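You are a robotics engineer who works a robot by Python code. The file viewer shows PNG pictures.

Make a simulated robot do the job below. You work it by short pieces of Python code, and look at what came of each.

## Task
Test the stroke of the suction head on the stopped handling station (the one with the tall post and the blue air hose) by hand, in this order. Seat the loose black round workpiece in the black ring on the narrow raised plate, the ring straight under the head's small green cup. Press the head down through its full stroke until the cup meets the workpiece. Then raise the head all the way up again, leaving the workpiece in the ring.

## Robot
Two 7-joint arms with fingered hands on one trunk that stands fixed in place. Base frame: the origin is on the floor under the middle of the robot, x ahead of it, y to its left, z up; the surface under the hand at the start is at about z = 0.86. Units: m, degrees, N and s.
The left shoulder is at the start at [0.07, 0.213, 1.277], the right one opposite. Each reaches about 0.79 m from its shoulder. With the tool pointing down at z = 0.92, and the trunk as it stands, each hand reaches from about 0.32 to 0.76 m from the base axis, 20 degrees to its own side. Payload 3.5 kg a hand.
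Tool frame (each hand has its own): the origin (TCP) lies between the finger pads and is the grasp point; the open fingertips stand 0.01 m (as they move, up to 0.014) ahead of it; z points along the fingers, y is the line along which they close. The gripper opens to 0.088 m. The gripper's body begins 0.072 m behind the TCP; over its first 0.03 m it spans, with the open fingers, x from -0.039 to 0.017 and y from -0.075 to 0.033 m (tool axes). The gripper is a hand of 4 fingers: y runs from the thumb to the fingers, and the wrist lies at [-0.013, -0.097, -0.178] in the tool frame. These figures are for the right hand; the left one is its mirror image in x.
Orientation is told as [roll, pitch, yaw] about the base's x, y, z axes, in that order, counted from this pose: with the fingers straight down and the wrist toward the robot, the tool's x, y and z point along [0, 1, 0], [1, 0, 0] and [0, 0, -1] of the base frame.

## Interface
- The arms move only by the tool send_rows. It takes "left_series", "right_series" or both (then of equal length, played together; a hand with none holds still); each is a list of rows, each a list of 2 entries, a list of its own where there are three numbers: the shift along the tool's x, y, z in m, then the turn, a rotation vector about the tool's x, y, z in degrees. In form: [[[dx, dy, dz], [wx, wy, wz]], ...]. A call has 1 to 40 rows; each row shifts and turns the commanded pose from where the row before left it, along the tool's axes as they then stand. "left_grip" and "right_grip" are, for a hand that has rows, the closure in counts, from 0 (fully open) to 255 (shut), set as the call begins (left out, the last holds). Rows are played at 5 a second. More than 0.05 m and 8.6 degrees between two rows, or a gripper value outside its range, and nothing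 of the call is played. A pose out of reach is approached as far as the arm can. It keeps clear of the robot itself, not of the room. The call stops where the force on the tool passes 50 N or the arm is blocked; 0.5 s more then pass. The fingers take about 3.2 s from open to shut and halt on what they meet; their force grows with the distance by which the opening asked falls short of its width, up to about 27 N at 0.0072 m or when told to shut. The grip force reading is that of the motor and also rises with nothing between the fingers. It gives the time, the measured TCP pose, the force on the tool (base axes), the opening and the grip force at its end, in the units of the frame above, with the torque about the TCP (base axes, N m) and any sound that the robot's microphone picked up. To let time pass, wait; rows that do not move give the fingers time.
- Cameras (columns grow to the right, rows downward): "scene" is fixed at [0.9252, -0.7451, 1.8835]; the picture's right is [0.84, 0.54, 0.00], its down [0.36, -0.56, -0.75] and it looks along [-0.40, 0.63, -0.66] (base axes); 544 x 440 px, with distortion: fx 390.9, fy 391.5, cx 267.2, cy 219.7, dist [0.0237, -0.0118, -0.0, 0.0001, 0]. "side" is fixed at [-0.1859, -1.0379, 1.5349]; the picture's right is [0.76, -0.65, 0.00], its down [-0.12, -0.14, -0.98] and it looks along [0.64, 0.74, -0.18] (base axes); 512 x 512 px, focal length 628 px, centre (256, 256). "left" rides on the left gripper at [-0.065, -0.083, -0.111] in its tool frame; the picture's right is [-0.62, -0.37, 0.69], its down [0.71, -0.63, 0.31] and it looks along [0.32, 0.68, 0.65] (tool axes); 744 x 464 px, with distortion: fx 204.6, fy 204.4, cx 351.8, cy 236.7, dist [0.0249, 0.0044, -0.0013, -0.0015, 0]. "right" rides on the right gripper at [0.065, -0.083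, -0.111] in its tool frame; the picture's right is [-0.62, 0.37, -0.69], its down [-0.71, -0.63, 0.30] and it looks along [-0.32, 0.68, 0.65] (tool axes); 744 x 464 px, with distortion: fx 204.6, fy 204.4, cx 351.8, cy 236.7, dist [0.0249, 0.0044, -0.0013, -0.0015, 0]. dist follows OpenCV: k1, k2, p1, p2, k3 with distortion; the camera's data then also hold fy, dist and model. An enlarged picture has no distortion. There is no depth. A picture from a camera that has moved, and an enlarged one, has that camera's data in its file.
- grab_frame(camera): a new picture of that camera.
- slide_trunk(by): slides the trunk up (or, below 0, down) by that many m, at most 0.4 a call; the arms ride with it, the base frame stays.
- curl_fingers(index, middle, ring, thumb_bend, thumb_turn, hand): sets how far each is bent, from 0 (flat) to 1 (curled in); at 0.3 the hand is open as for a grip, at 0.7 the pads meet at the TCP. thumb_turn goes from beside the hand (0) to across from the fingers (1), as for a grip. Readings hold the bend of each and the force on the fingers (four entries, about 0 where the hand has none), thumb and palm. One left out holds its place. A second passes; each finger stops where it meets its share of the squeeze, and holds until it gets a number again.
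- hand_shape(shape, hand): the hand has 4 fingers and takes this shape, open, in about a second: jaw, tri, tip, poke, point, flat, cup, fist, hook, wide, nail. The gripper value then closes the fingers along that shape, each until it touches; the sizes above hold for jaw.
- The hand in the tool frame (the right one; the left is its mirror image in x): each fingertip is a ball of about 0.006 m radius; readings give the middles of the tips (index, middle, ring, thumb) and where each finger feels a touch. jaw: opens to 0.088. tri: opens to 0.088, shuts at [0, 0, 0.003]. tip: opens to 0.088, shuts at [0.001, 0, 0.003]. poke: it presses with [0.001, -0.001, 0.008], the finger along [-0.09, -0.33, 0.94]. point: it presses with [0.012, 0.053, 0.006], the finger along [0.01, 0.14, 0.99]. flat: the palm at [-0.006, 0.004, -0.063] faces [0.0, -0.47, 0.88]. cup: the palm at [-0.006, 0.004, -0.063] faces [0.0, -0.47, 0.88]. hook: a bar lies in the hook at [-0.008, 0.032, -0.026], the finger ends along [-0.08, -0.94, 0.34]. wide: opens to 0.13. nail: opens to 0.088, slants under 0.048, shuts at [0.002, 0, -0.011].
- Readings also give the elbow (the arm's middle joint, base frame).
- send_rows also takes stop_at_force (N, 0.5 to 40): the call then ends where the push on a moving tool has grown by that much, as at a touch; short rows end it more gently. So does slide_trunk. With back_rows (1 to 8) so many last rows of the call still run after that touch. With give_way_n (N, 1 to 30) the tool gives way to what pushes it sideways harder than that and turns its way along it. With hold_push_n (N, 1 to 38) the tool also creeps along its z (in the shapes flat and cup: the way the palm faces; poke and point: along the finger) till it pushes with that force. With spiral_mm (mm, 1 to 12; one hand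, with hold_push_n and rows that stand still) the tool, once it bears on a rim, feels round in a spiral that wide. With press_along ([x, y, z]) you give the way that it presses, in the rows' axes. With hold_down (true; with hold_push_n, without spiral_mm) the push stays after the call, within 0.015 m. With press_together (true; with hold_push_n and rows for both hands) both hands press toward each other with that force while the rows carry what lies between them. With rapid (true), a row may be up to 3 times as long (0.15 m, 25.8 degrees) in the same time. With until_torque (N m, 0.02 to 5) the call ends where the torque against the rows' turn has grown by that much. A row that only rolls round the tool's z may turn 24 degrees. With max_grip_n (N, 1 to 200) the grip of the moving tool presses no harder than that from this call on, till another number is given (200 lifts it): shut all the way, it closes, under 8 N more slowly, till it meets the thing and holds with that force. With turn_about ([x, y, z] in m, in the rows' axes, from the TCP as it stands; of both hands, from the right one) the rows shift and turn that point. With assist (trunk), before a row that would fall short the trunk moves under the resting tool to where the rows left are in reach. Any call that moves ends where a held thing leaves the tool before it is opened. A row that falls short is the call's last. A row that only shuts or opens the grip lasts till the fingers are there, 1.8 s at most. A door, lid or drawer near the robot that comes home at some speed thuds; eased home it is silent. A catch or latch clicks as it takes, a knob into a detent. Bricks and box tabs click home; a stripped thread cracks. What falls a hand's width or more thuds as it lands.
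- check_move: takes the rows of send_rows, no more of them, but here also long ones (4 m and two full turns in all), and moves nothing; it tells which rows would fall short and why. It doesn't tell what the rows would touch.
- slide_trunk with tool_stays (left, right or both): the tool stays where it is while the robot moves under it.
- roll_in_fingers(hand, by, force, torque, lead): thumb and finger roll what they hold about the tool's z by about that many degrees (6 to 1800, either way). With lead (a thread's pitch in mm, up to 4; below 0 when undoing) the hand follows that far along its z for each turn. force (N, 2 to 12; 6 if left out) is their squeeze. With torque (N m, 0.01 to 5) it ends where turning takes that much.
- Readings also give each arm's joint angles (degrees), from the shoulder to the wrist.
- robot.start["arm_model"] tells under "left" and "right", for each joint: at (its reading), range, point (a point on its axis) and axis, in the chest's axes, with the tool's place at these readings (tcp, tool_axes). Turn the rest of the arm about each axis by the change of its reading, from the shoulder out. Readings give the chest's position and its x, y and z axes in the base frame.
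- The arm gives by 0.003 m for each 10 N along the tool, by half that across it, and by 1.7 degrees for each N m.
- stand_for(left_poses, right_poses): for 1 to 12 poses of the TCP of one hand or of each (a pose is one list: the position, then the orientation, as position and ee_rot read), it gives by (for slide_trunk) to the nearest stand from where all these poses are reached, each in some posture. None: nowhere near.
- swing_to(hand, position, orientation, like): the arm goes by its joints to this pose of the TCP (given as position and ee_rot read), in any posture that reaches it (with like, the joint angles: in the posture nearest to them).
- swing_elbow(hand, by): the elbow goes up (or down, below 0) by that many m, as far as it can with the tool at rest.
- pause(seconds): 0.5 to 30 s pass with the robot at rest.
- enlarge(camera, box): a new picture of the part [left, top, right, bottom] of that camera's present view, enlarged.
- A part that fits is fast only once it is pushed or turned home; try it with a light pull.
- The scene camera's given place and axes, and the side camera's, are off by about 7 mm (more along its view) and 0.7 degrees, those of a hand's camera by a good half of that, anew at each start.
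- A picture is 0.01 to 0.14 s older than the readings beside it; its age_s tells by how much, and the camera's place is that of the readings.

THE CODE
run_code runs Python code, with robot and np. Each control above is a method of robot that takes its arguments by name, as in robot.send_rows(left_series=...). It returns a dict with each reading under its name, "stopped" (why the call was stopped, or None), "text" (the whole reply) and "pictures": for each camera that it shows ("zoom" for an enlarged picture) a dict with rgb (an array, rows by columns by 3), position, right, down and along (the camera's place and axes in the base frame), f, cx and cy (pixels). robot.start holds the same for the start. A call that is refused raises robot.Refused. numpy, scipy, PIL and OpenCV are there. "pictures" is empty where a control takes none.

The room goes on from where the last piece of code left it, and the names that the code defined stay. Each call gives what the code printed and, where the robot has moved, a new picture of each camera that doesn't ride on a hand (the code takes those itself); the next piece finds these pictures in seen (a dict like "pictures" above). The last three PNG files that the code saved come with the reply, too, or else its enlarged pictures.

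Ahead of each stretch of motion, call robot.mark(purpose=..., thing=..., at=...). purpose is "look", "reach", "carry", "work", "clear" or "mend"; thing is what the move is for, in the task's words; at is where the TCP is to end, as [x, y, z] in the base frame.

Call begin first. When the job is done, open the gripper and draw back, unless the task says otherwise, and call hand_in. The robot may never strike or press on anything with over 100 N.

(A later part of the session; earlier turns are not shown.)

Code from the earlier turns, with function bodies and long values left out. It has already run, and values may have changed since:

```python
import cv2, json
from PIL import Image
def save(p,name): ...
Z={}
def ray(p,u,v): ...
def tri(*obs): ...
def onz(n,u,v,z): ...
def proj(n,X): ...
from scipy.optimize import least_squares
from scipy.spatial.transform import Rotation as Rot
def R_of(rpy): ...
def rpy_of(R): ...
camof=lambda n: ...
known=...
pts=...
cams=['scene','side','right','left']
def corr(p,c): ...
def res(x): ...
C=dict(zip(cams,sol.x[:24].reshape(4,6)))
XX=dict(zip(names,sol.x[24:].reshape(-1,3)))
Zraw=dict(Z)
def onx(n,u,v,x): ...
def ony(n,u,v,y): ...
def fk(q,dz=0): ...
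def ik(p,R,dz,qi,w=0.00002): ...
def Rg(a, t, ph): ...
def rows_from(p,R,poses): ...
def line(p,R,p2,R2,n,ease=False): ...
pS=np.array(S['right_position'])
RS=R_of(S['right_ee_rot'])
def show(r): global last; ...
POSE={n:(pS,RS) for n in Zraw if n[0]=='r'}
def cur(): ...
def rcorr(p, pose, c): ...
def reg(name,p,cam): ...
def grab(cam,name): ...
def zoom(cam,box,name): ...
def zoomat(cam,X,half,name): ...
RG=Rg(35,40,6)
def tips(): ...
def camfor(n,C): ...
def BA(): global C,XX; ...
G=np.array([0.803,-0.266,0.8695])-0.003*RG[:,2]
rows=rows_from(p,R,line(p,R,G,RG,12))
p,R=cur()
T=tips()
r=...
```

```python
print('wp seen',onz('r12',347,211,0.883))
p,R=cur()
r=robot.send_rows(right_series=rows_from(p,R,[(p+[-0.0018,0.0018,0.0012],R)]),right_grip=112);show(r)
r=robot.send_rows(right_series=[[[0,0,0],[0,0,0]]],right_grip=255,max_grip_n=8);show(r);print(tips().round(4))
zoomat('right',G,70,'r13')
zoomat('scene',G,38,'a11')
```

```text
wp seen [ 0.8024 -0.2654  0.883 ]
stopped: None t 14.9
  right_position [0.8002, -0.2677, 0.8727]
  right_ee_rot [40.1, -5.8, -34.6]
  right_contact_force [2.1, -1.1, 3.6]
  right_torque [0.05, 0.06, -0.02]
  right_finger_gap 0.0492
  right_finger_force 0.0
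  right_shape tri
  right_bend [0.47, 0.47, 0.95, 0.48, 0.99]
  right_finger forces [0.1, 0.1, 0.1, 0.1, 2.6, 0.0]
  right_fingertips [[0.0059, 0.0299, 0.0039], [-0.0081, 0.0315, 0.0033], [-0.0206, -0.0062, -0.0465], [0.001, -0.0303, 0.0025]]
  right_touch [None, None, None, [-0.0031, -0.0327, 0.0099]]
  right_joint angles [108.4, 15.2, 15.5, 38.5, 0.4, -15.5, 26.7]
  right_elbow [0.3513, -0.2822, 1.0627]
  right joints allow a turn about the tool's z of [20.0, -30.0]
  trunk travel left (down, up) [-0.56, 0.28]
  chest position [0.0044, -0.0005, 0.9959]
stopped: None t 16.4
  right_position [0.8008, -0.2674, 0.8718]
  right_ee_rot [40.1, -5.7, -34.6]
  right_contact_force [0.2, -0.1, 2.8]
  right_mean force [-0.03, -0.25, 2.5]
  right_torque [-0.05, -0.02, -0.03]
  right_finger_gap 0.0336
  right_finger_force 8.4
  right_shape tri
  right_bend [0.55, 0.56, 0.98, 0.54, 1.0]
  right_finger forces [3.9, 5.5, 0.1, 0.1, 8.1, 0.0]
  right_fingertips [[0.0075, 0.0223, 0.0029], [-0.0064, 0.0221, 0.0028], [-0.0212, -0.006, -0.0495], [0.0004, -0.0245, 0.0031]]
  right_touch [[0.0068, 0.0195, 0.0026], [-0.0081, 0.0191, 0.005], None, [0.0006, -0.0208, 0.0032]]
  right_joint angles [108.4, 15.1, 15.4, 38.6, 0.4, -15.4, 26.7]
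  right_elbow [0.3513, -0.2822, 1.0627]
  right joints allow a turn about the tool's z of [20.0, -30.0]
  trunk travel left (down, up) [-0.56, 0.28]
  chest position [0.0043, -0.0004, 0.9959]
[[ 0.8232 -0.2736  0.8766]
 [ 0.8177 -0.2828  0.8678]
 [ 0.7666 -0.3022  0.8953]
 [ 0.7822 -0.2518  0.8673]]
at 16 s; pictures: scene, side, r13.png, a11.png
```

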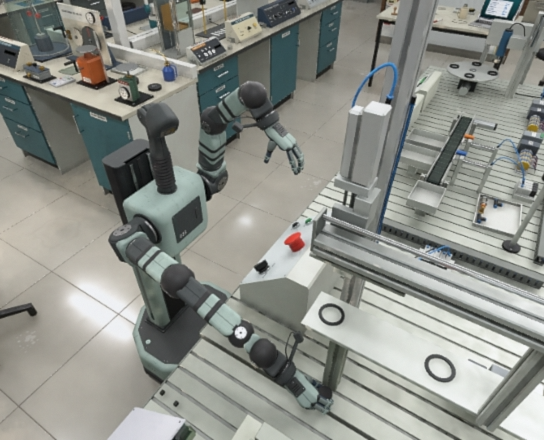

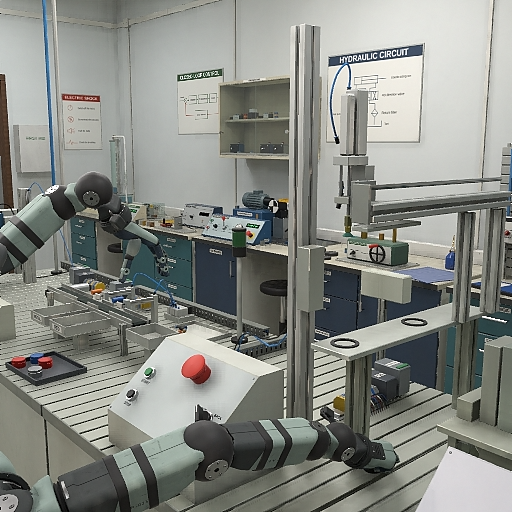

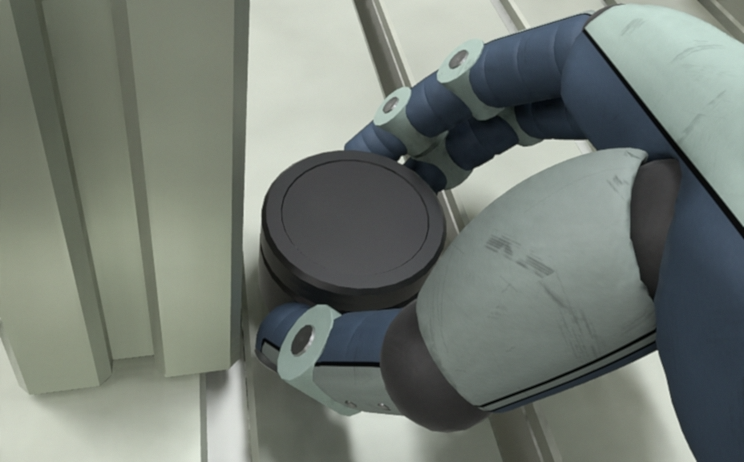

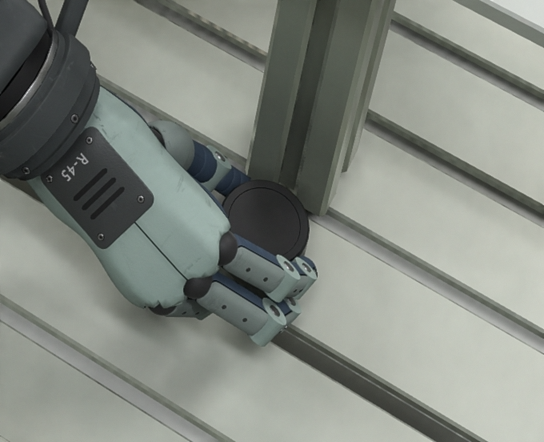

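```python
pg,Rgm=cur()
out=np.array([0.748,-0.322,0.905])
def bez(P,n,ease=True):
    P=[np.array(x,float) for x in P];o=[]
    for i in range(1,n+1):
        s=i/n
        if ease: s=s*s*(3-2*s)
        Q=P
        while len(Q)>1: Q=[a+(b-a)*s for a,b in zip(Q,Q[1:])]
        o.append(Q[0])
    return o
robot.mark(purpose='carry',thing='black round workpiece',at=[0.765,-0.211,1.14])
r=robot.send_rows(right_series=rows_from(pg,Rgm,[(x,Rgm) for x in bez([pg,pg+[-0.003,-0.008,0.028],out],7)]));show(r)
zoomat('right',cur()[0],70,'r14')
zoomat('side',cur()[0],43,'s9')
```

```text
stopped: None t 18.2
  right_position [0.7453, -0.3206, 0.9065]
  right_ee_rot [40.2, -5.6, -34.6]
  right_contact_force [-0.4, 0.1, -0.2]
  right_torque [0.0, 0.04, -0.02]
  right_finger_gap 0.0334
  right_finger_force 6.1
  right_shape tri
  right_bend [0.55, 0.56, 1.0, 0.53, 1.0]
  right_finger forces [3.3, 2.4, 0.1, 0.0, 5.8, 0.0]
  right_fingertips [[0.0075, 0.0223, 0.0029], [-0.0075, 0.0226, 0.0041], [-0.022, -0.0039, -0.054], [0.0011, -0.0264, 0.0029]]
  right_touch [[0.0072, 0.0179, 0.0031], [-0.0073, 0.0179, 0.0042], None, [0.0003, -0.0209, 0.0036]]
  right_joint angles [125.1, 25.1, 10.4, 62.3, -1.8, -9.3, 21.4]
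  right_elbow [0.3079, -0.332, 1.124]
  right joints allow a turn about the tool's z of [50.0, -50.0]
  trunk travel left (down, up) [-0.56, 0.28]
  chest position [0.0044, -0.0009, 0.9959]
at 18 s; pictures: scene, side, r14.png, s9.png
```

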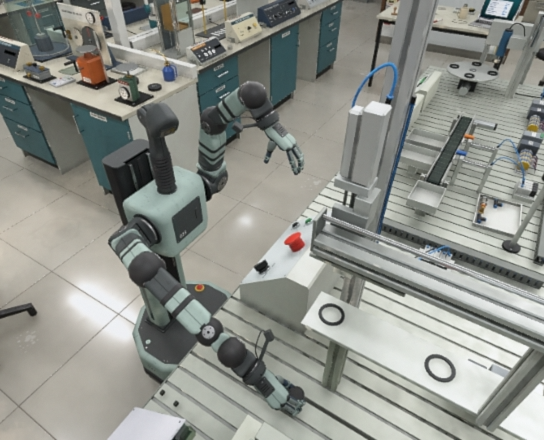

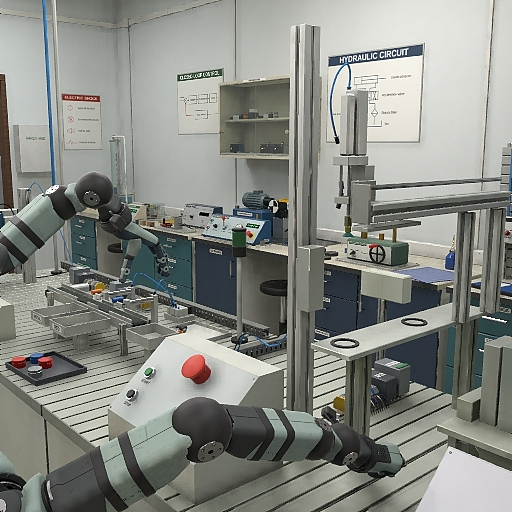

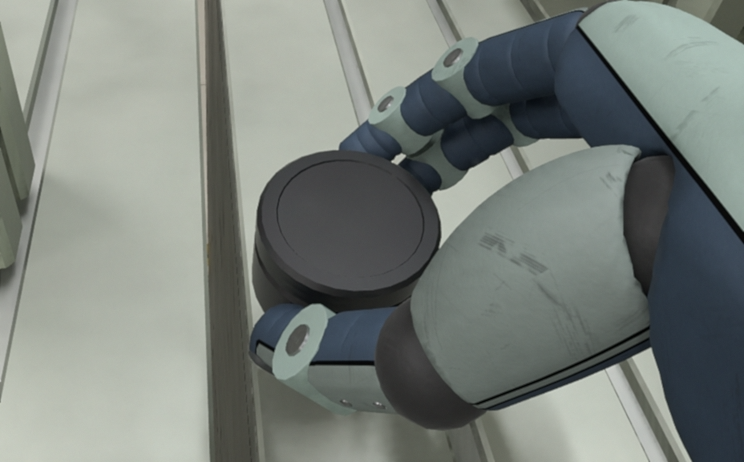

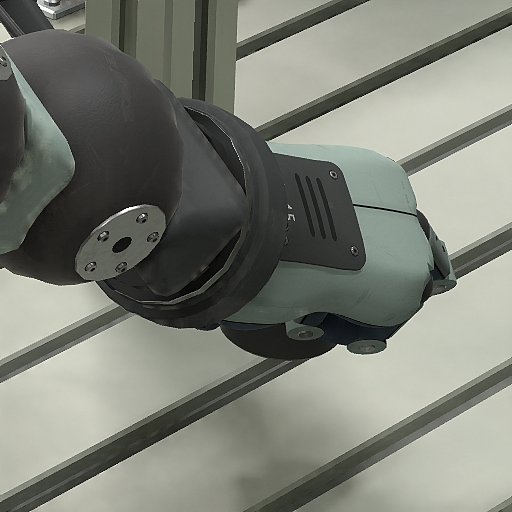

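```python
r=robot.slide_trunk(by=0.275);show(r)
grab('right','r15')
zoomat('right',cur()[0]+[0,0,0.006],40,'r16')
zoomat('left',cur()[0],40,'l6')
```

```text
stopped: None t 22.1
  right_position [0.7481, -0.3217, 1.1815]
  right_ee_rot [40.0, -5.6, -34.6]
  right_contact_force [0.5, 1.1, 0.7]
  right_torque [0.01, 0.03, 0.01]
  right_finger_gap 0.0334
  right_finger_force 5.6
  right_shape tri
  right_bend [0.55, 0.56, 1.0, 0.53, 1.0]
  right_finger forces [3.3, 2.3, 0.0, 0.1, 5.9, 0.1]
  right_fingertips [[0.0075, 0.0223, 0.0029], [-0.0075, 0.0226, 0.0041], [-0.022, -0.0039, -0.054], [0.0011, -0.0264, 0.0029]]
  right_touch [[0.0074, 0.0183, 0.0026], [-0.0076, 0.0179, 0.0041], None, [0.0001, -0.0214, 0.0026]]
  right_joint angles [125.2, 25.2, 10.5, 62.5, -1.7, -9.3, 21.2]
  right_elbow [0.3058, -0.3331, 1.404]
  trunk travel left (down, up) [-0.835, 0.005]
  chest position [0.0048, -0.0016, 1.2716]
at 22 s; pictures: scene, side, r15.png, r16.png, l6.png
```

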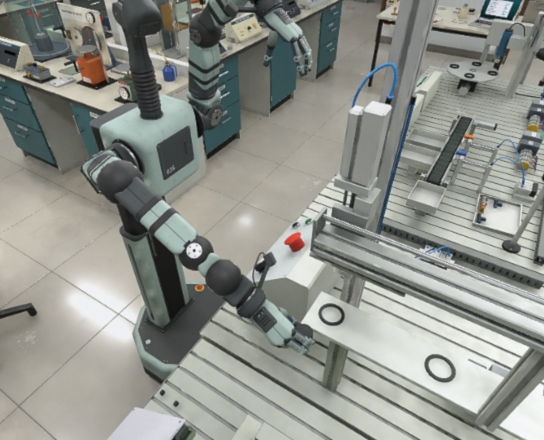

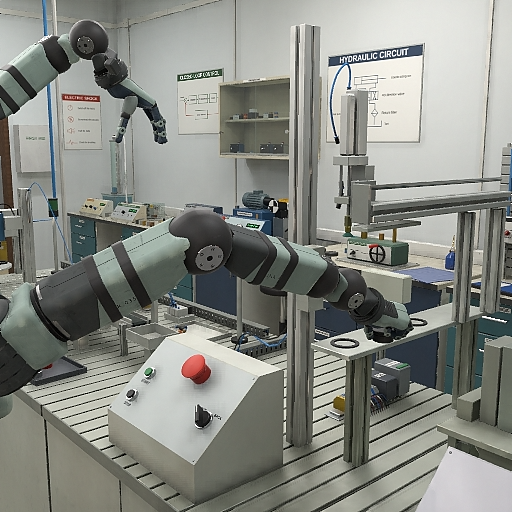

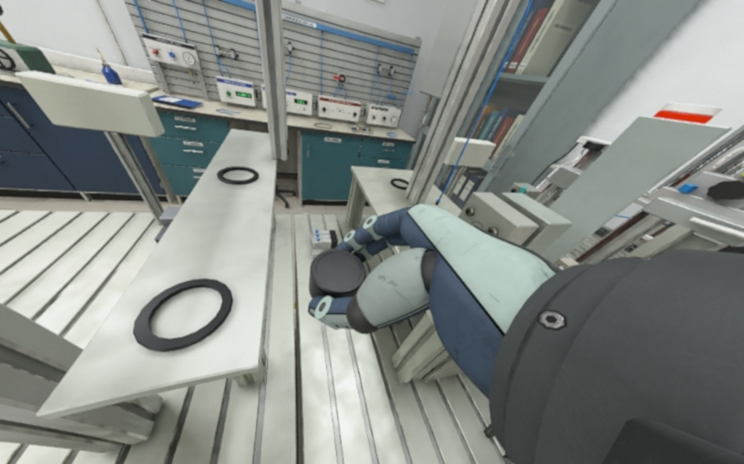

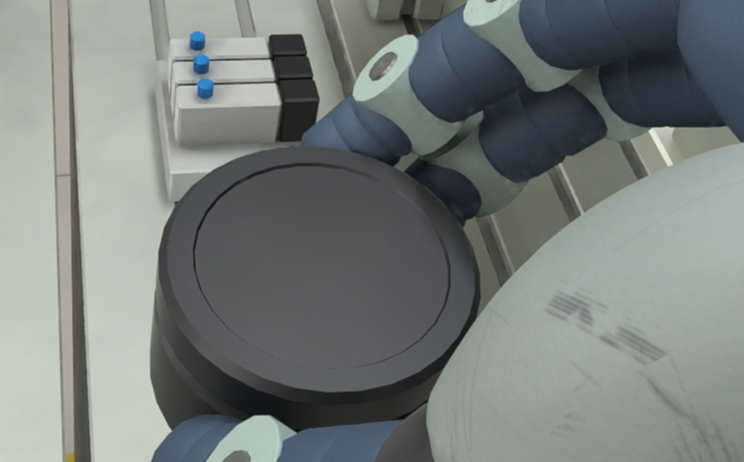

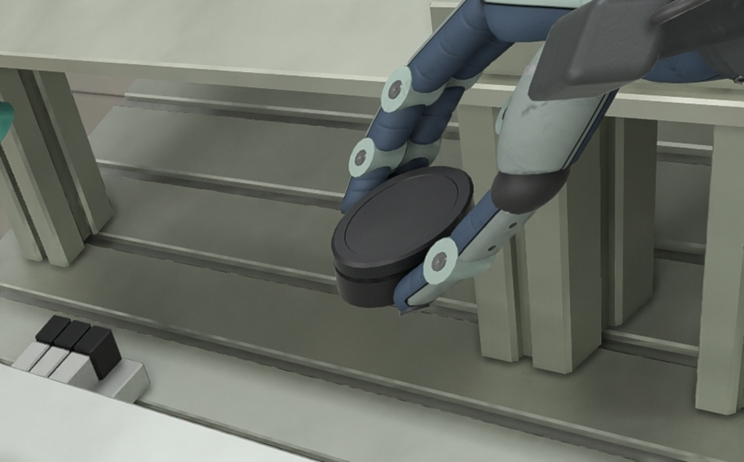

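```python
from scipy.ndimage import map_coordinates, gaussian_filter
zoomat('right',XX['ring1'],55,'r17')
def projN(n,X):
    p=Z[n];d=np.atleast_2d(X)-p['position'];z=d@p['along']
    return np.c_[p['cx']+p['f']*(d@p['right'])/z,p['cy']+p['f']*(d@p['down'])/z]
def nvec(a,b):
    n=np.array([a,b,1.]);return n/np.linalg.norm(n)
def circ(c,n,rad,m=72):
    e1=np.cross([0,1,0],n);e1/=np.linalg.norm(e1);e2=np.cross(n,e1);th=np.arange(m)*2*np.pi/m
    return c+rad*(np.outer(np.cos(th),e1)+np.outer(np.sin(th),e2))
def refine(n,init,mode,w=5):
    g=gaussian_filter(np.asarray(Z[n]['rgb'],float).mean(2),0.8)
    (cx,cy),(A,B),an=cv2.fitEllipse(np.array(init,np.float32));an=np.radians(an);o=[]
    Rm=np.array([[np.cos(an),-np.sin(an)],[np.sin(an),np.cos(an)]])
    for th in np.arange(90)*2*np.pi/90:
        x=np.array([cx,cy])+Rm@[A/2*np.cos(th),B/2*np.sin(th)];nn=Rm@[np.cos(th)/A,np.sin(th)/B];nn/=np.linalg.norm(nn)
        s=np.arange(-w,w+.01,.25);f=lambda d:map_coordinates(g,[x[1]+(s+d)*nn[1],x[0]+(s+d)*nn[0]],order=1)
        sc={'line':np.minimum(f(-2.5),f(2.5))-f(0),'out':f(1)-f(-1),'in':f(-1)-f(1)}[mode]
        i=sc.argmax()
        if sc[i]>(2.5 if mode=='line' else 15): o.append(x+s[i]*nn)
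    return np.array(o)
def cres(n,uv,c,nn,rad):
    r=[]
    for u,v in uv:
        o,d=ray(Z[n],u,v);X=o+d*((c-o)@nn)/(d@nn);r.append(np.linalg.norm(X-c)-rad)
    return np.array(r)*1000
e11=refine('r11',[(279,207),(295,175),(340,157),(395,171),(423,215),(405,255),(355,269),(300,250)],'line')
e16=refine('r16',[(194,250),(205,200),(250,173),(310,164),(370,177),(420,208),(449,260),(440,315),(400,353),(330,369),(260,353),(215,310)],'line',7)
e6=refine('l6',[(345,238),(360,212),(395,185),(440,174),(458,186),(450,212),(415,241),(370,255),(350,250)],'line',3)
s=least_squares(lambda x:cres('r11',e11,np.r_[x[:2],0.882],nvec(*x[2:4]),x[4]),[0.802,-0.266,0,0,0.016],loss='soft_l1',f_scale=0.1,x_scale=[1e-3,1e-3,.02,.02,1e-3]);print('upright',s.x.round(4),len(e11),s.fun.std());ri=s.x[4]
p,R=cur()
for n,e in(('r16',e16),('l6',e6)):
    s=least_squares(lambda x:cres(n,e,x[:3],nvec(*x[3:5]),0.016),np.r_[p+[0,0,0.01],0,0],loss='soft_l1',f_scale=0.1,x_scale=[1e-3]*3+[.02]*2);print(n,s.x.round(4),len(e),s.fun.std())
s=least_squares(lambda x:np.r_[cres('r16',e16,x[:3],nvec(*x[3:5]),x[5]),cres('l6',e6,x[:3],nvec(*x[3:5]),x[5])],np.r_[p+[0,0,0.01],0,0,0.016],loss='soft_l1',f_scale=0.2,x_scale=[1e-3]*3+[.02]*2+[1e-3]);print('both',s.x.round(4),s.fun.std())
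print(tips().round(4),[(p+R@t).round(4) for t in last['right_touch'] if t])
print(proj('r17',XX['ring1']),proj('r15',XX['plateNR']),proj('r15',XX['plateNL']))
```

```text
upright [ 8.036e-01 -2.664e-01 -4.000e-04  2.700e-03  1.590e-02] 70 0.037439953425728756
r16 [ 0.7479 -0.3199  1.1879 -0.0221 -0.0141] 71 0.024245532958045466
l6 [ 0.7499 -0.3254  1.1849 -0.0307 -0.0074] 48 0.27980943918305146
both [ 0.7422 -0.3181  1.1952 -0.01    0.0071  0.0152] 0.39516299345130873
[[ 0.7705 -0.3279  1.1863]
 [ 0.7655 -0.3375  1.1758]
 [ 0.7134 -0.3604  1.2082]
 [ 0.7281 -0.3046  1.1774]] [array([ 0.767 , -0.3258,  1.186 ]), array([ 0.7616, -0.3349,  1.1753]), array([ 0.7317, -0.3083,  1.1775])]
[341.35215611 245.4088798 ] [258.5983214  363.53576245] [ 40.27155513 412.99651267]
at 22 s; pictures: r17.png
```

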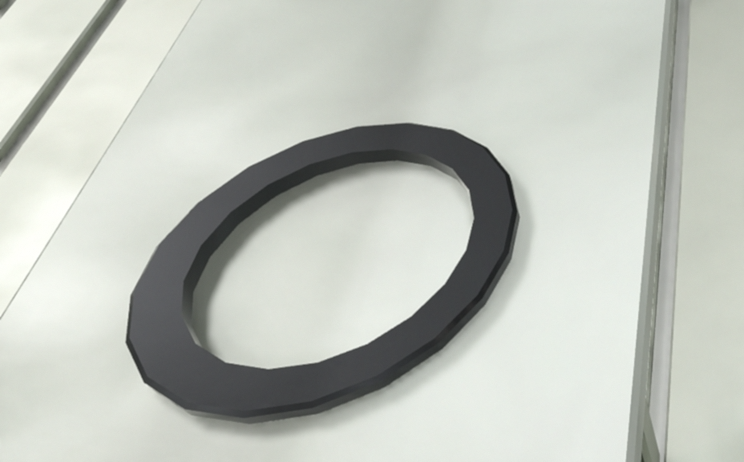

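```python
ein=[(183,290),(200,247),(235,207),(285,174),(340,155),(395,149),(440,159),(468,185),(474,222),(459,268),(424,310),(376,344),(322,364),(268,369),(222,361),(193,338)]
for z in(1.128,1.1307,1.133):
    s=least_squares(lambda x:cres('r17',ein,np.r_[x[:2],z],nvec(0,0),x[2]),[0.766,-0.21,0.022],x_scale=1e-3);print(z,s.x.round(4),s.fun.std())
print('plate corners',onz('r15',258,365,1.126),onz('r15',37,414,1.126))
s=least_squares(lambda x:cres('r16',e16,x[:3],nvec(*x[3:5]),0.016),np.r_[p+[0,0,0.01],0,0],loss='soft_l1',f_scale=0.1,x_scale=[1e-3]*3+[.02]*2)
ct=R.T@(s.x[:3]-p);nt=R.T@nvec(*s.x[3:5])
n=R@nt;RP=Rot.from_rotvec(np.cross(n,[0,0,1])).as_matrix()@R
ring=np.array([0.7657,-0.2096,1.131])
hov=np.r_[ring[:2],1.131+0.0215+0.012]-RP@ct
print(hov,rpy_of(RP),'camera',hov+RP@[0.065,-0.083,-0.111])
P=bez([p,np.r_[hov[:2],p[2]+0.004],hov],10);Rs=[x[1] for x in line(p,R,p,RP,10,True)]
rows=rows_from(p,R,list(zip(P,Rs)))
c=robot.check_move(right_series=rows);print(c['text'])
if 'every row is in reach' in c['text']:
    robot.mark(purpose='carry',thing='black round workpiece',at=[float(x) for x in hov-[0,0,0.017]])
    r=robot.send_rows(right_series=rows);show(r)
    zoomat('right',cur()[0]+[0,0,-0.01],55,'r18')
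    zoomat('left',cur()[0],40,'l7')
    zoomat('scene',cur()[0],38,'a12')
```

```text
1.128 [ 0.7675 -0.2079  0.0232] 0.2381496966496888
1.1307 [ 0.7657 -0.2091  0.0228] 0.23443045434759618
1.133 [ 0.7643 -0.2102  0.0225] 0.23126221090501936
plate corners [ 0.7164 -0.2633  1.126 ] [ 0.7165 -0.1593  1.126 ]
[ 0.76573683 -0.21153377  1.15812498] [ 38.60963159  -5.014175   -34.47139166] camera [ 0.67794455 -0.17366814  1.27768129]
every row is in reach
right fingertips at the last pose, as now bent (base frame): [[0.787, -0.217, 1.162], [0.781, -0.226, 1.152], [0.731, -0.248, 1.187], [0.745, -0.194, 1.154]]
stopped: None t 24.3
  right_position [0.7641, -0.2088, 1.1577]
  right_ee_rot [39.1, -5.3, -34.4]
  right_contact_force [0.2, -0.4, -0.4]
  right_torque [0.0, -0.02, -0.03]
  right_finger_gap 0.0334
  right_finger_force 4.9
  right_shape tri
  right_bend [0.55, 0.56, 1.0, 0.53, 1.0]
  right_finger forces [3.3, 2.5, 0.0, 0.0, 5.8, 0.0]
  right_fingertips [[0.0075, 0.0223, 0.0029], [-0.0075, 0.0226, 0.0041], [-0.022, -0.0039, -0.054], [0.0011, -0.0264, 0.0029]]
  right_touch [[0.0072, 0.0176, 0.0023], [-0.0069, 0.0182, 0.004], None, [0.0001, -0.0204, 0.0029]]
  right_joint angles [121.4, 12.8, 15.9, 62.6, 6.9, -4.0, 29.1]
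  right_elbow [0.3337, -0.2708, 1.402]
  right joints allow a turn about the tool's z of [40.0, -60.0]
  trunk travel left (down, up) [-0.835, 0.005]
  chest position [0.0045, 0.0006, 1.2718]
at 24 s; pictures: scene, side, r18.png, l7.png, a12.png
```

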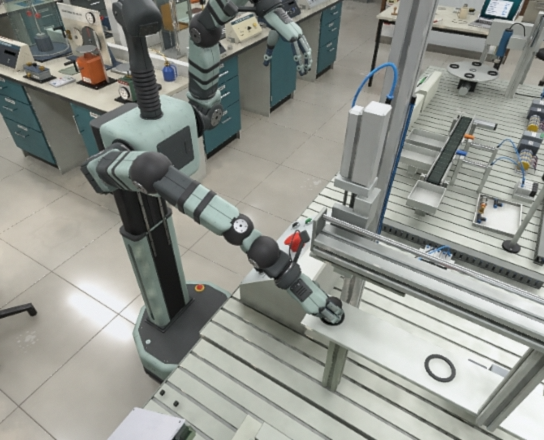

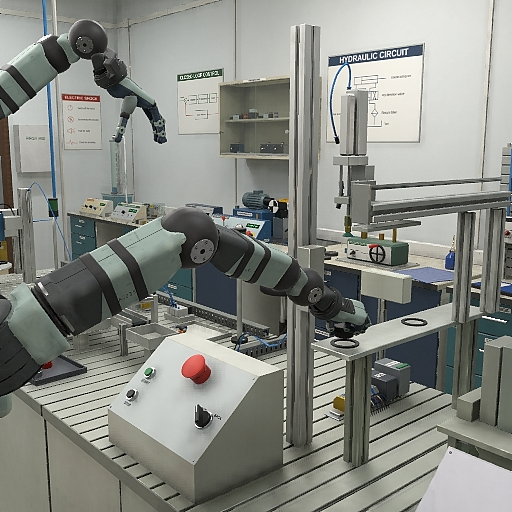

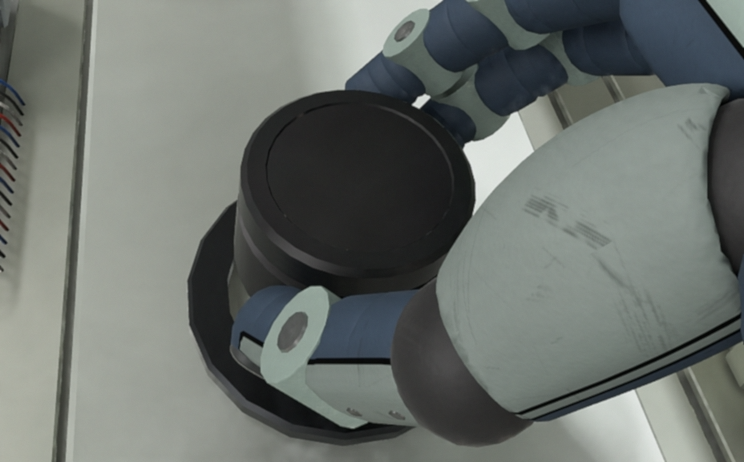

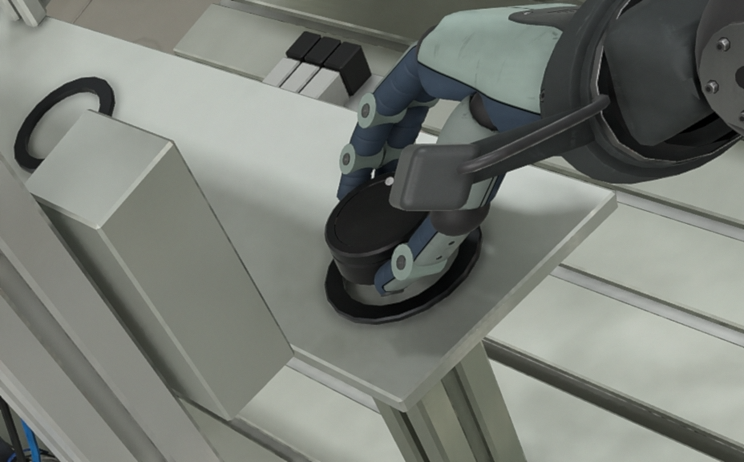

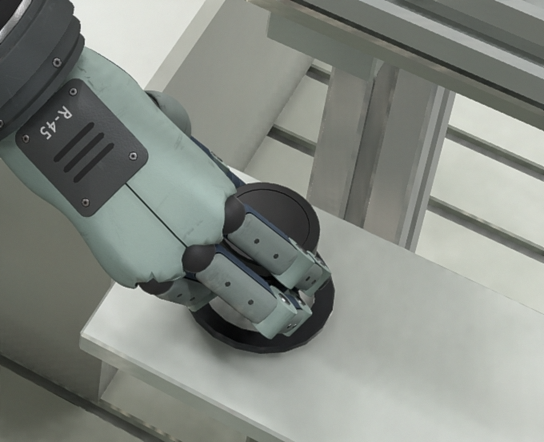

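```python
zoomat('side',cur()[0],43,'s10')
p,R=cur();cw=p+R@ct;nw=R@nt;print(cw,nw)
def overlay(n,curves,box=None,sc=2,gam=0.6):
    im=(255*(np.asarray(Z[n]['rgb'],float)/255)**gam).astype(np.uint8)
    im=cv2.resize(im,None,fx=sc,fy=sc,interpolation=cv2.INTER_CUBIC)
    for X,col in curves:
        for u,v in projN(n,X): cv2.circle(im,(int(round((u+.5)*sc-.5)),int(round((v+.5)*sc-.5))),1,col,-1)
    if box: im=im[box[1]*sc:box[3]*sc,box[0]*sc:box[2]*sc]
    return im
cv=[(circ(cw,nw,0.016),(255,0,0)),(circ(cw-0.021*nw,nw,0.02),(255,255,0)),(circ(ring,nvec(0,0),0.0228),(0,255,0)),(circ(ring,nvec(0,0),0.030),(0,255,255))]
Image.fromarray(overlay('r18',cv,(150,50,550,460))).save('o1.png')
Image.fromarray(np.hstack([overlay('l7',cv,(300,150,500,350),3),overlay('a12',cv,(160,165,360,365),3)])).save('o2.png')
Image.fromarray(overlay('s10',cv,(130,200,390,380),4)).save('o3.png')
```

```text
[ 0.7640023  -0.20689322  1.1640825 ] [-0.00893262 -0.00421981  0.9999512 ]
at 24 s; pictures: o1.png, o2.png, o3.png
```

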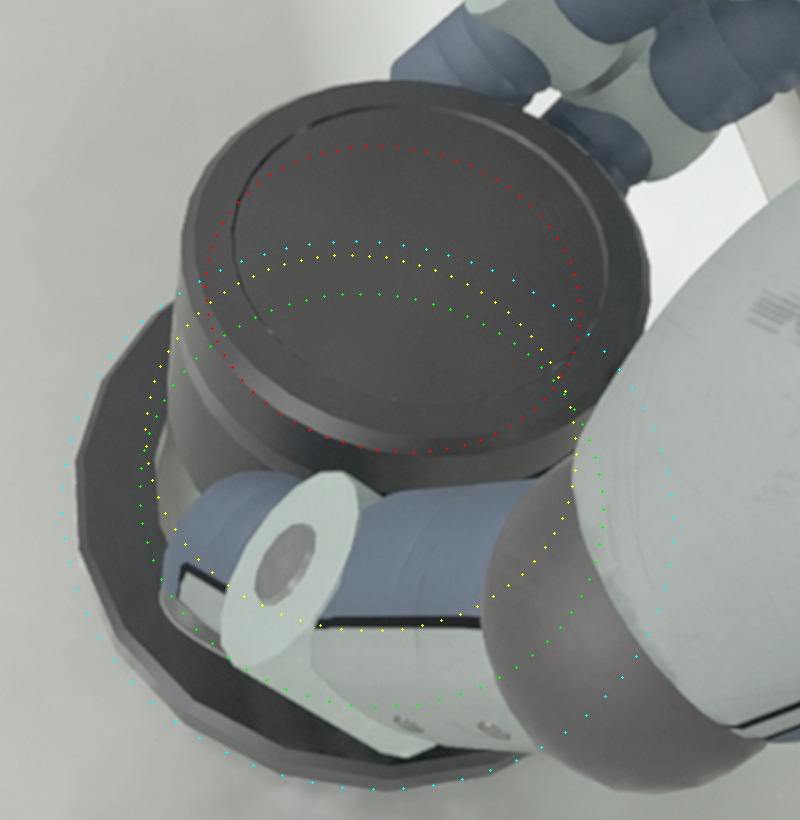

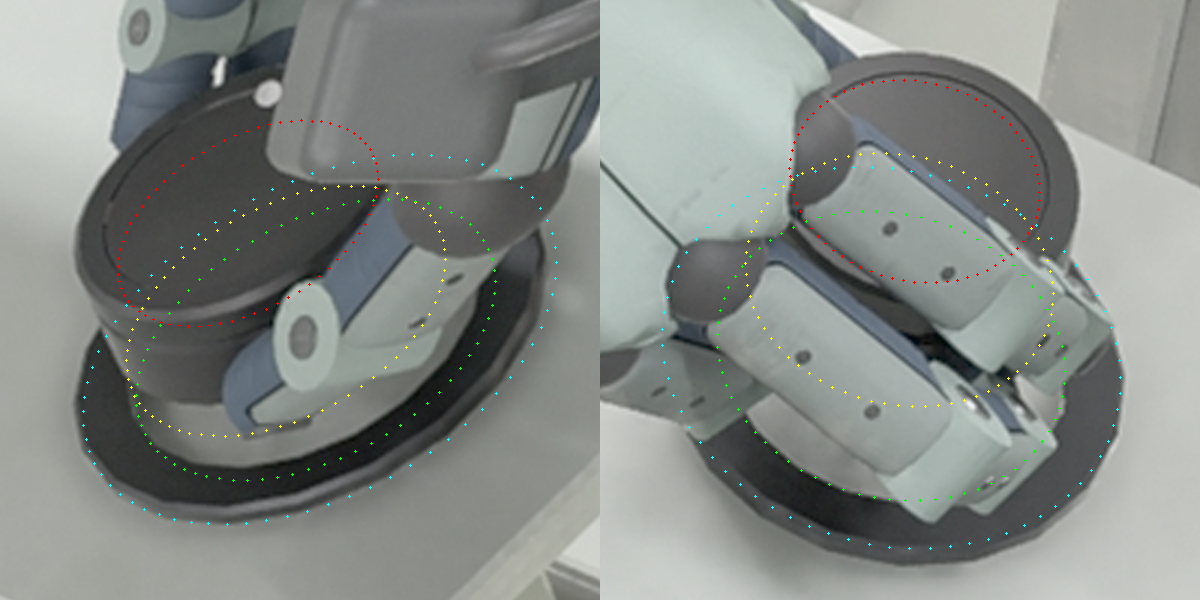

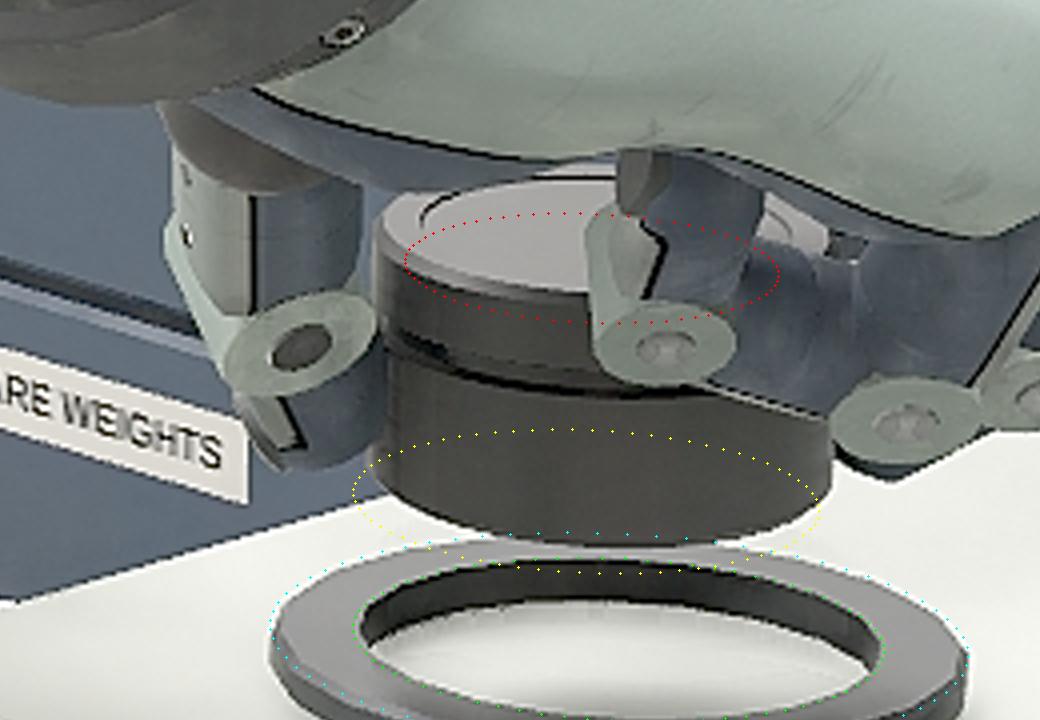

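```python
p0c=Zraw['r0'];Mc=RS.T@np.array([p0c['right'],p0c['down'],p0c['along']]).T;tc=RS.T@(p0c['position']-pS)
def toolfrom(n):
    q=Zraw[n] if isinstance(n,str) else n
    Rt=np.array([q['right'],q['down'],q['along']]).T@np.linalg.inv(Mc);Rt=Rot.from_matrix(Rt).as_matrix()
    return q['position']-Rt@tc,Rt
for n in('r6','r8','r9','r10','r11','r12','r13','r14','r15','r16','r17','r18'):
    a,b=toolfrom(n);print(n,a.round(4),(a-POSE[n][0]).round(4),(rpy_of(b)-rpy_of(POSE[n][1])).round(2))
e18=refine('r18',[(266,170),(277,132),(310,109),(355,102),(410,122),(445,156),(453,190),(438,230),(400,251),(347,250),(285,215)],'line',4)
man18=[(266,170),(277,132),(310,109),(355,102),(410,122),(445,156),(453,190),(438,230),(347,250),(285,215)]
s=least_squares(lambda x:cres('r18',e18,x[:3],nw,0.016),cw,loss='soft_l1',f_scale=0.1,x_scale=1e-3);print(s.x.round(4),len(e18),s.fun.std())
a,b=toolfrom('r16');s=least_squares(lambda x:cres('r16',e16,x[:3],nvec(*x[3:5]),0.016),np.r_[a+[0,0,0.01],0,0],loss='soft_l1',f_scale=0.1,x_scale=[1e-3]*3+[.02]*2)
ct=b.T@(s.x[:3]-a);nt=b.T@nvec(*s.x[3:5])
p,R=toolfrom('r18');cw=p+R@ct;nw=R@nt;print(cw,nw)
cv=[(circ(cw,nw,0.016),(255,0,0)),(circ(cw-0.022*nw,nw,0.02),(255,255,0)),(circ(ring,nvec(0,0),0.0228),(0,255,0)),(circ(ring,nvec(0,0),0.030),(0,255,255))]
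Image.fromarray(overlay('r18',cv,(150,50,550,460))).save('o1.png')
Image.fromarray(np.hstack([overlay('l7',cv,(300,150,500,350),3),overlay('a12',cv,(160,165,360,365),3)])).save('o2.png')
Image.fromarray(overlay('s10',cv,(130,220,390,400),4)).save('o3.png')
```

```text
r6 [ 0.4538 -0.3351  1.3126] [ 0.0004 -0.0016  0.0009] [-0.   -0.08  0.13]
r8 [ 0.4538 -0.3351  1.3126] [ 0.0004 -0.0016  0.0009] [-0.   -0.08  0.13]
r9 [ 0.7645 -0.3072  0.9293] [-0.0015 -0.0012 -0.0009] [ 0.09 -0.1   0.02]
r10 [ 0.7645 -0.3072  0.9293] [-0.0015 -0.0012 -0.0009] [ 0.09 -0.1   0.02]
r11 [ 0.8001 -0.2678  0.8742] [-0.     -0.0016 -0.0018] [ 0.07 -0.07  0.  ]
r12 [ 0.8027 -0.27    0.872 ] [ 0.0001 -0.0003 -0.0019] [0.16 0.07 0.05]
r13 [ 0.8001 -0.2694  0.8723] [-0.0007 -0.002   0.0005] [ 0.01 -0.09  0.02]
r14 [ 0.7456 -0.3217  0.906 ] [ 0.0003 -0.0011 -0.0005] [-0.06 -0.24  0.03]
r15 [ 0.7459 -0.3217  1.1788] [-0.0022 -0.     -0.0027] [ 0.08 -0.05  0.08]
r16 [ 0.7459 -0.3217  1.1788] [-0.0022 -0.     -0.0027] [ 0.08 -0.05  0.08]
r17 [ 0.7459 -0.3217  1.1788] [-0.0022 -0.     -0.0027] [ 0.08 -0.05  0.08]
r18 [ 0.7641 -0.2112  1.1579] [-0.     -0.0024  0.0002] [-0.01  0.01 -0.02]
[ 0.7663 -0.2092  1.1669] 29 0.02923188778007321
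[ 0.76617723 -0.20919638  1.1670127 ] [-0.00716109 -0.00367592  0.9999676 ]
at 24 s; pictures: o1.png, o2.png, o3.png
```

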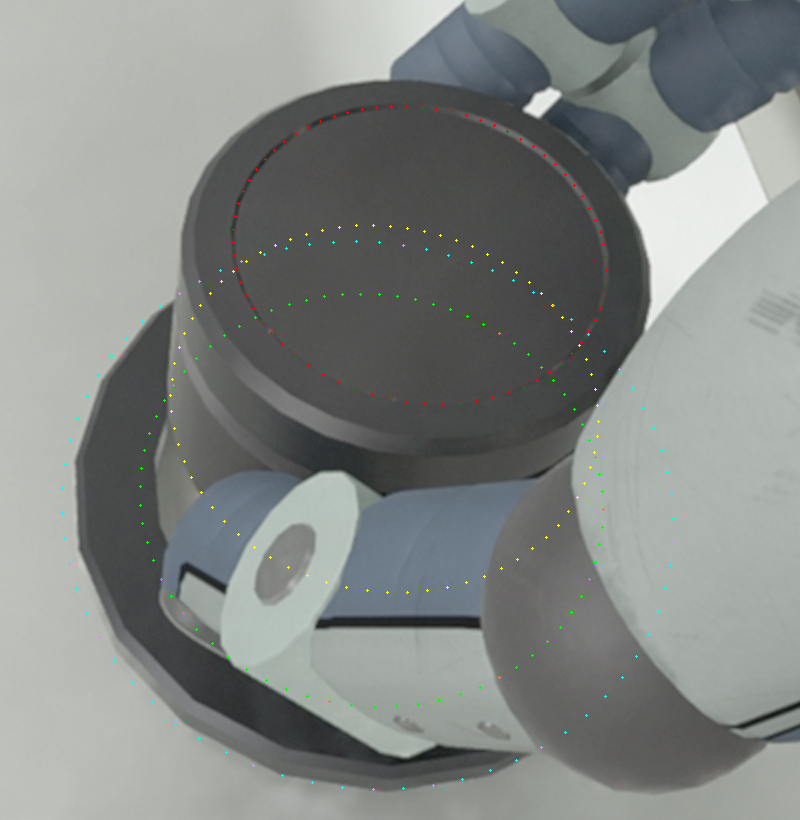

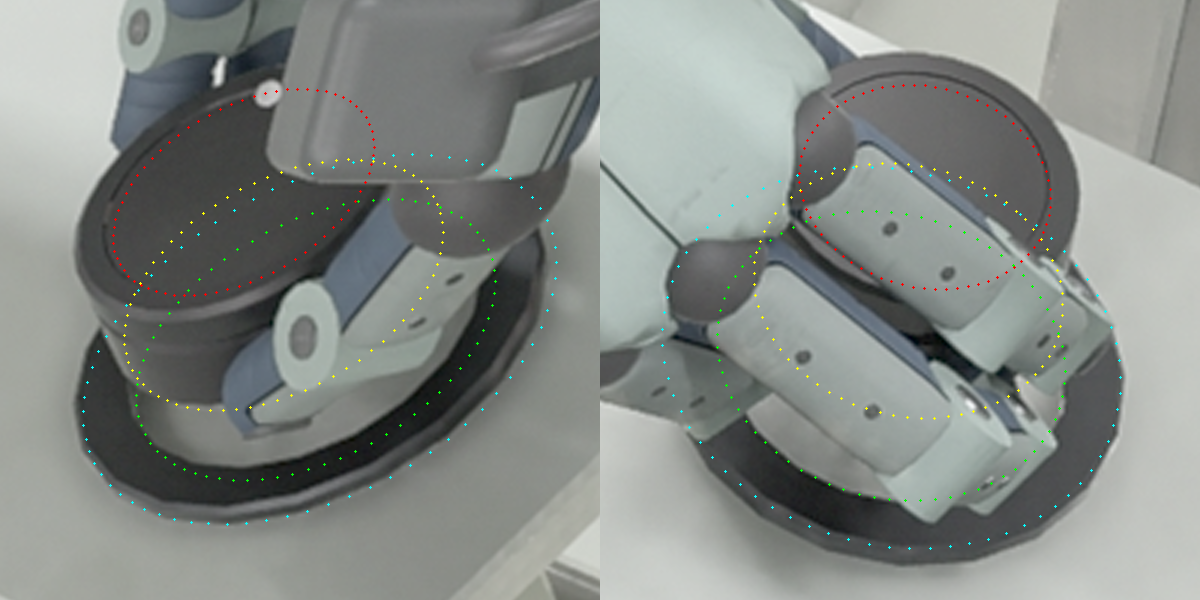

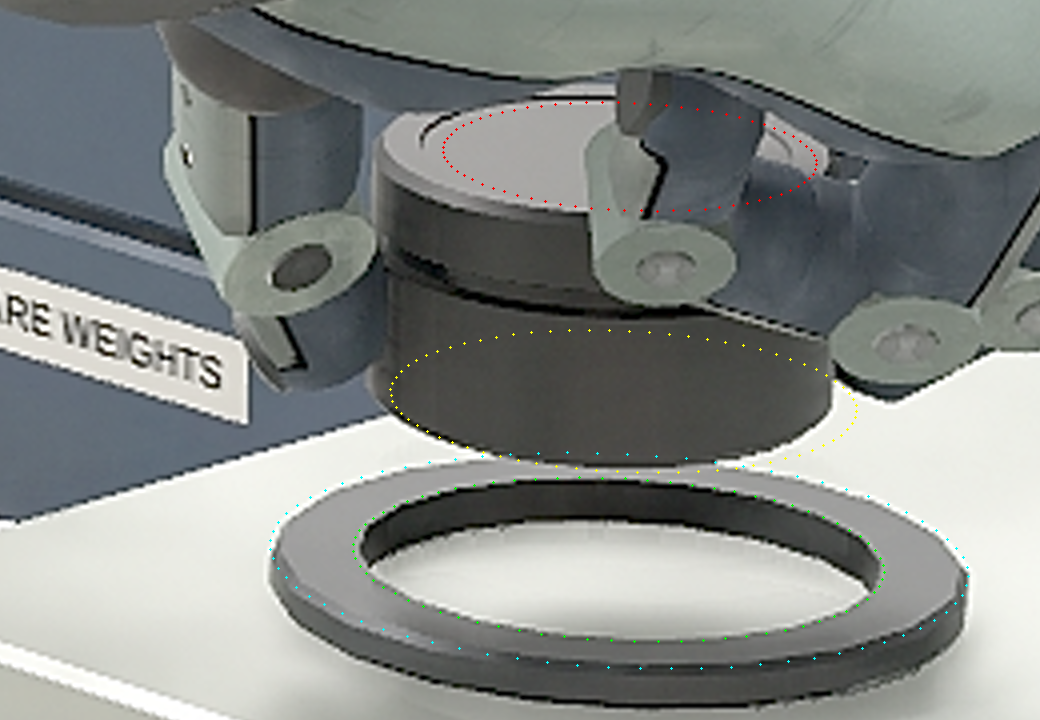

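```python
p,R=cur()
offs=[(0.0003,-0.0014,-0.003),(0.0005,-0.0022,-0.007),(0.0005,-0.0022,-0.011),(0.0005,-0.0022,-0.014),(0.0005,-0.0022,-0.016)]+[(0.0005,-0.0022,-0.016-0.0012*i) for i in range(1,7)]
r=robot.send_rows(right_series=rows_from(p,R,[(p+o,R) for o in offs]),stop_at_force=3);show(r)
zoomat('right',cur()[0]+[0,0,-0.005],55,'r19')
zoomat('left',cur()[0],40,'l8')
zoomat('side',cur()[0],43,'s11')
print(toolfrom('r19')[0])
```

```text
stopped: stopped in row 6 (right hand): the force on the tool changed by as much as was asked; the commanded pose now lies on the row's line, as far along as the tool got t 26.0
  right_position [0.7654, -0.2125, 1.1442]
  right_ee_rot [39.0, -5.2, -34.5]
  right_contact_force [0.3, -0.1, 1.2]
  right_torque [-0.06, -0.04, 0.03]
  right_finger_gap 0.0341
  right_finger_force 7.2
  right_shape tri
  right_bend [0.55, 0.56, 1.0, 0.55, 1.0]
  right_finger forces [3.4, 4.4, 0.0, 0.0, 7.1, 0.1]
  right_fingertips [[0.0075, 0.0223, 0.0029], [-0.0076, 0.0221, 0.0023], [-0.0202, -0.0029, -0.0546], [0.0009, -0.0243, 0.0021]]
  right_touch [[0.0065, 0.0185, 0.0034], [-0.0071, 0.0181, 0.0039], None, [0.0009, -0.0211, 0.0036]]
  right_joint angles [119.7, 13.2, 15.8, 62.4, 6.1, -2.7, 28.7]
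  right_elbow [0.3347, -0.2731, 1.3898]
  right joints allow a turn about the tool's z of [50.0, -60.0]
  trunk travel left (down, up) [-0.835, 0.005]
  chest position [0.0045, 0.0007, 1.2718]
  stopped in row 6 (right hand) the force on the tool changed by as much as was asked; the commanded pose now lies on the row's line, as far along as the tool got
[ 0.76368062 -0.21428013  1.14346327]
at 26 s; pictures: scene, side, r19.png, l8.png, s11.png
```

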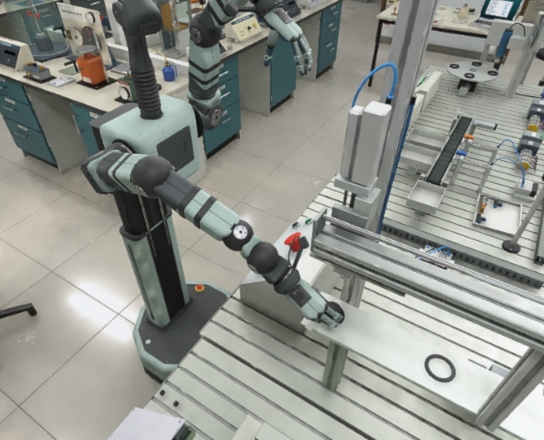

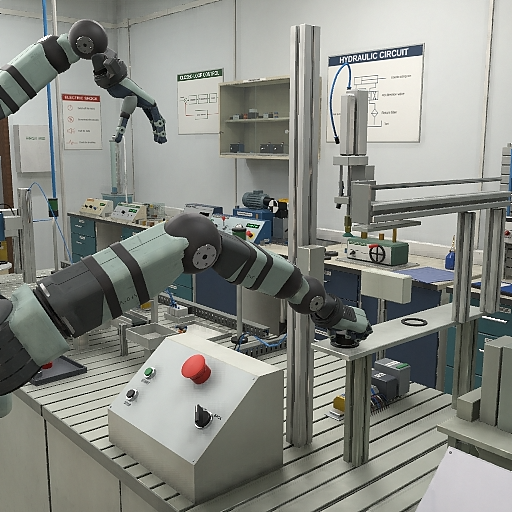

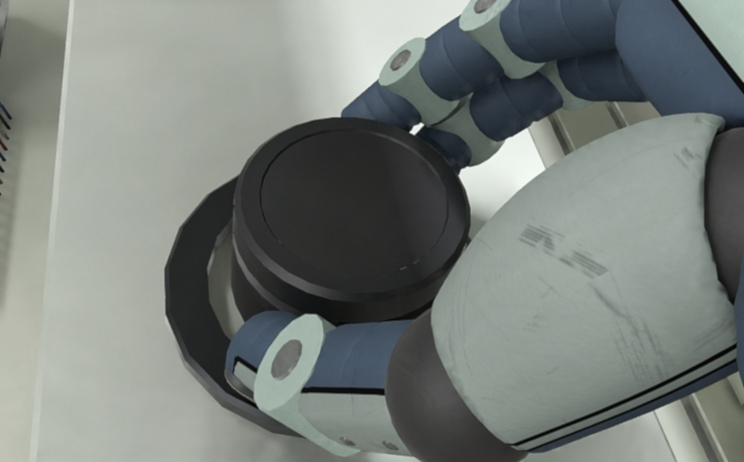

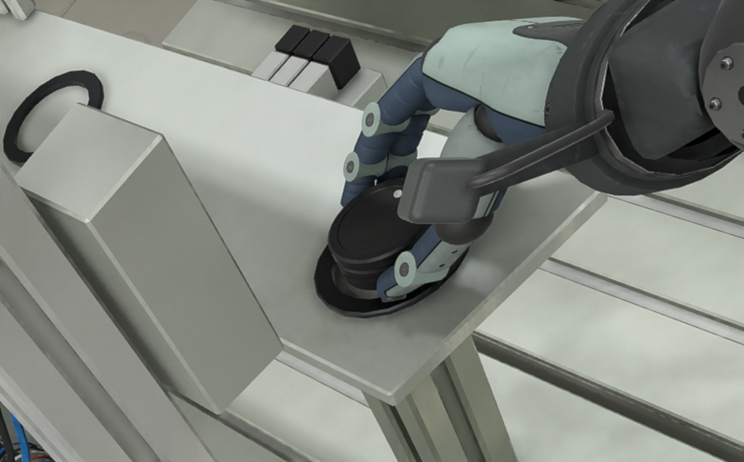

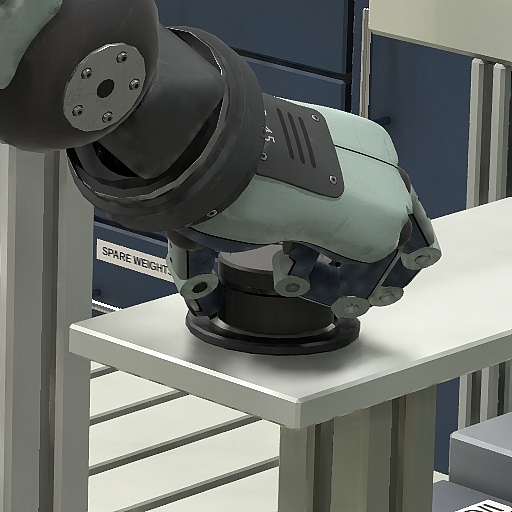

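```python
zoomat('scene',cur()[0],38,'a13')
e19=refine('r19',[(260,195),(272,160),(305,136),(350,129),(405,148),(440,182),(448,215),(432,252),(395,271),(340,272),(280,240)],'line',5)
p,R=toolfrom('r19')
s=least_squares(lambda x:cres('r19',e19,x[:3],nvec(*x[3:5]),0.016),np.r_[p+R@ct,0,0],loss='soft_l1',f_scale=0.1,x_scale=[1e-3]*3+[.02]*2);print(s.x.round(4),len(e19),s.fun.std(),p+R@ct)
cw=s.x[:3];nw=nvec(*s.x[3:5])
cv=[(circ(cw,nw,0.016),(255,0,0)),(circ(cw-0.022*nw,nw,0.02),(255,255,0)),(circ(ring,nvec(0,0),0.0228),(0,255,0)),(circ(ring,nvec(0,0),0.030),(0,255,255))]
Image.fromarray(overlay('r19',cv,(130,50,550,460))).save('o1.png')
Image.fromarray(np.hstack([overlay('l8',cv,(290,150,490,350),3),overlay('a13',cv,(160,145,360,345),3)])).save('o2.png')
Image.fromarray(overlay('s11',cv,(140,210,400,390),4,0.5)).save('o3.png')
```

```text
[ 0.7661 -0.2119  1.1531  0.0123  0.0059] 43 0.11312796415311958 [ 0.76579306 -0.21228157  1.1525546 ]
at 26 s; pictures: o1.png, o2.png, o3.png
```

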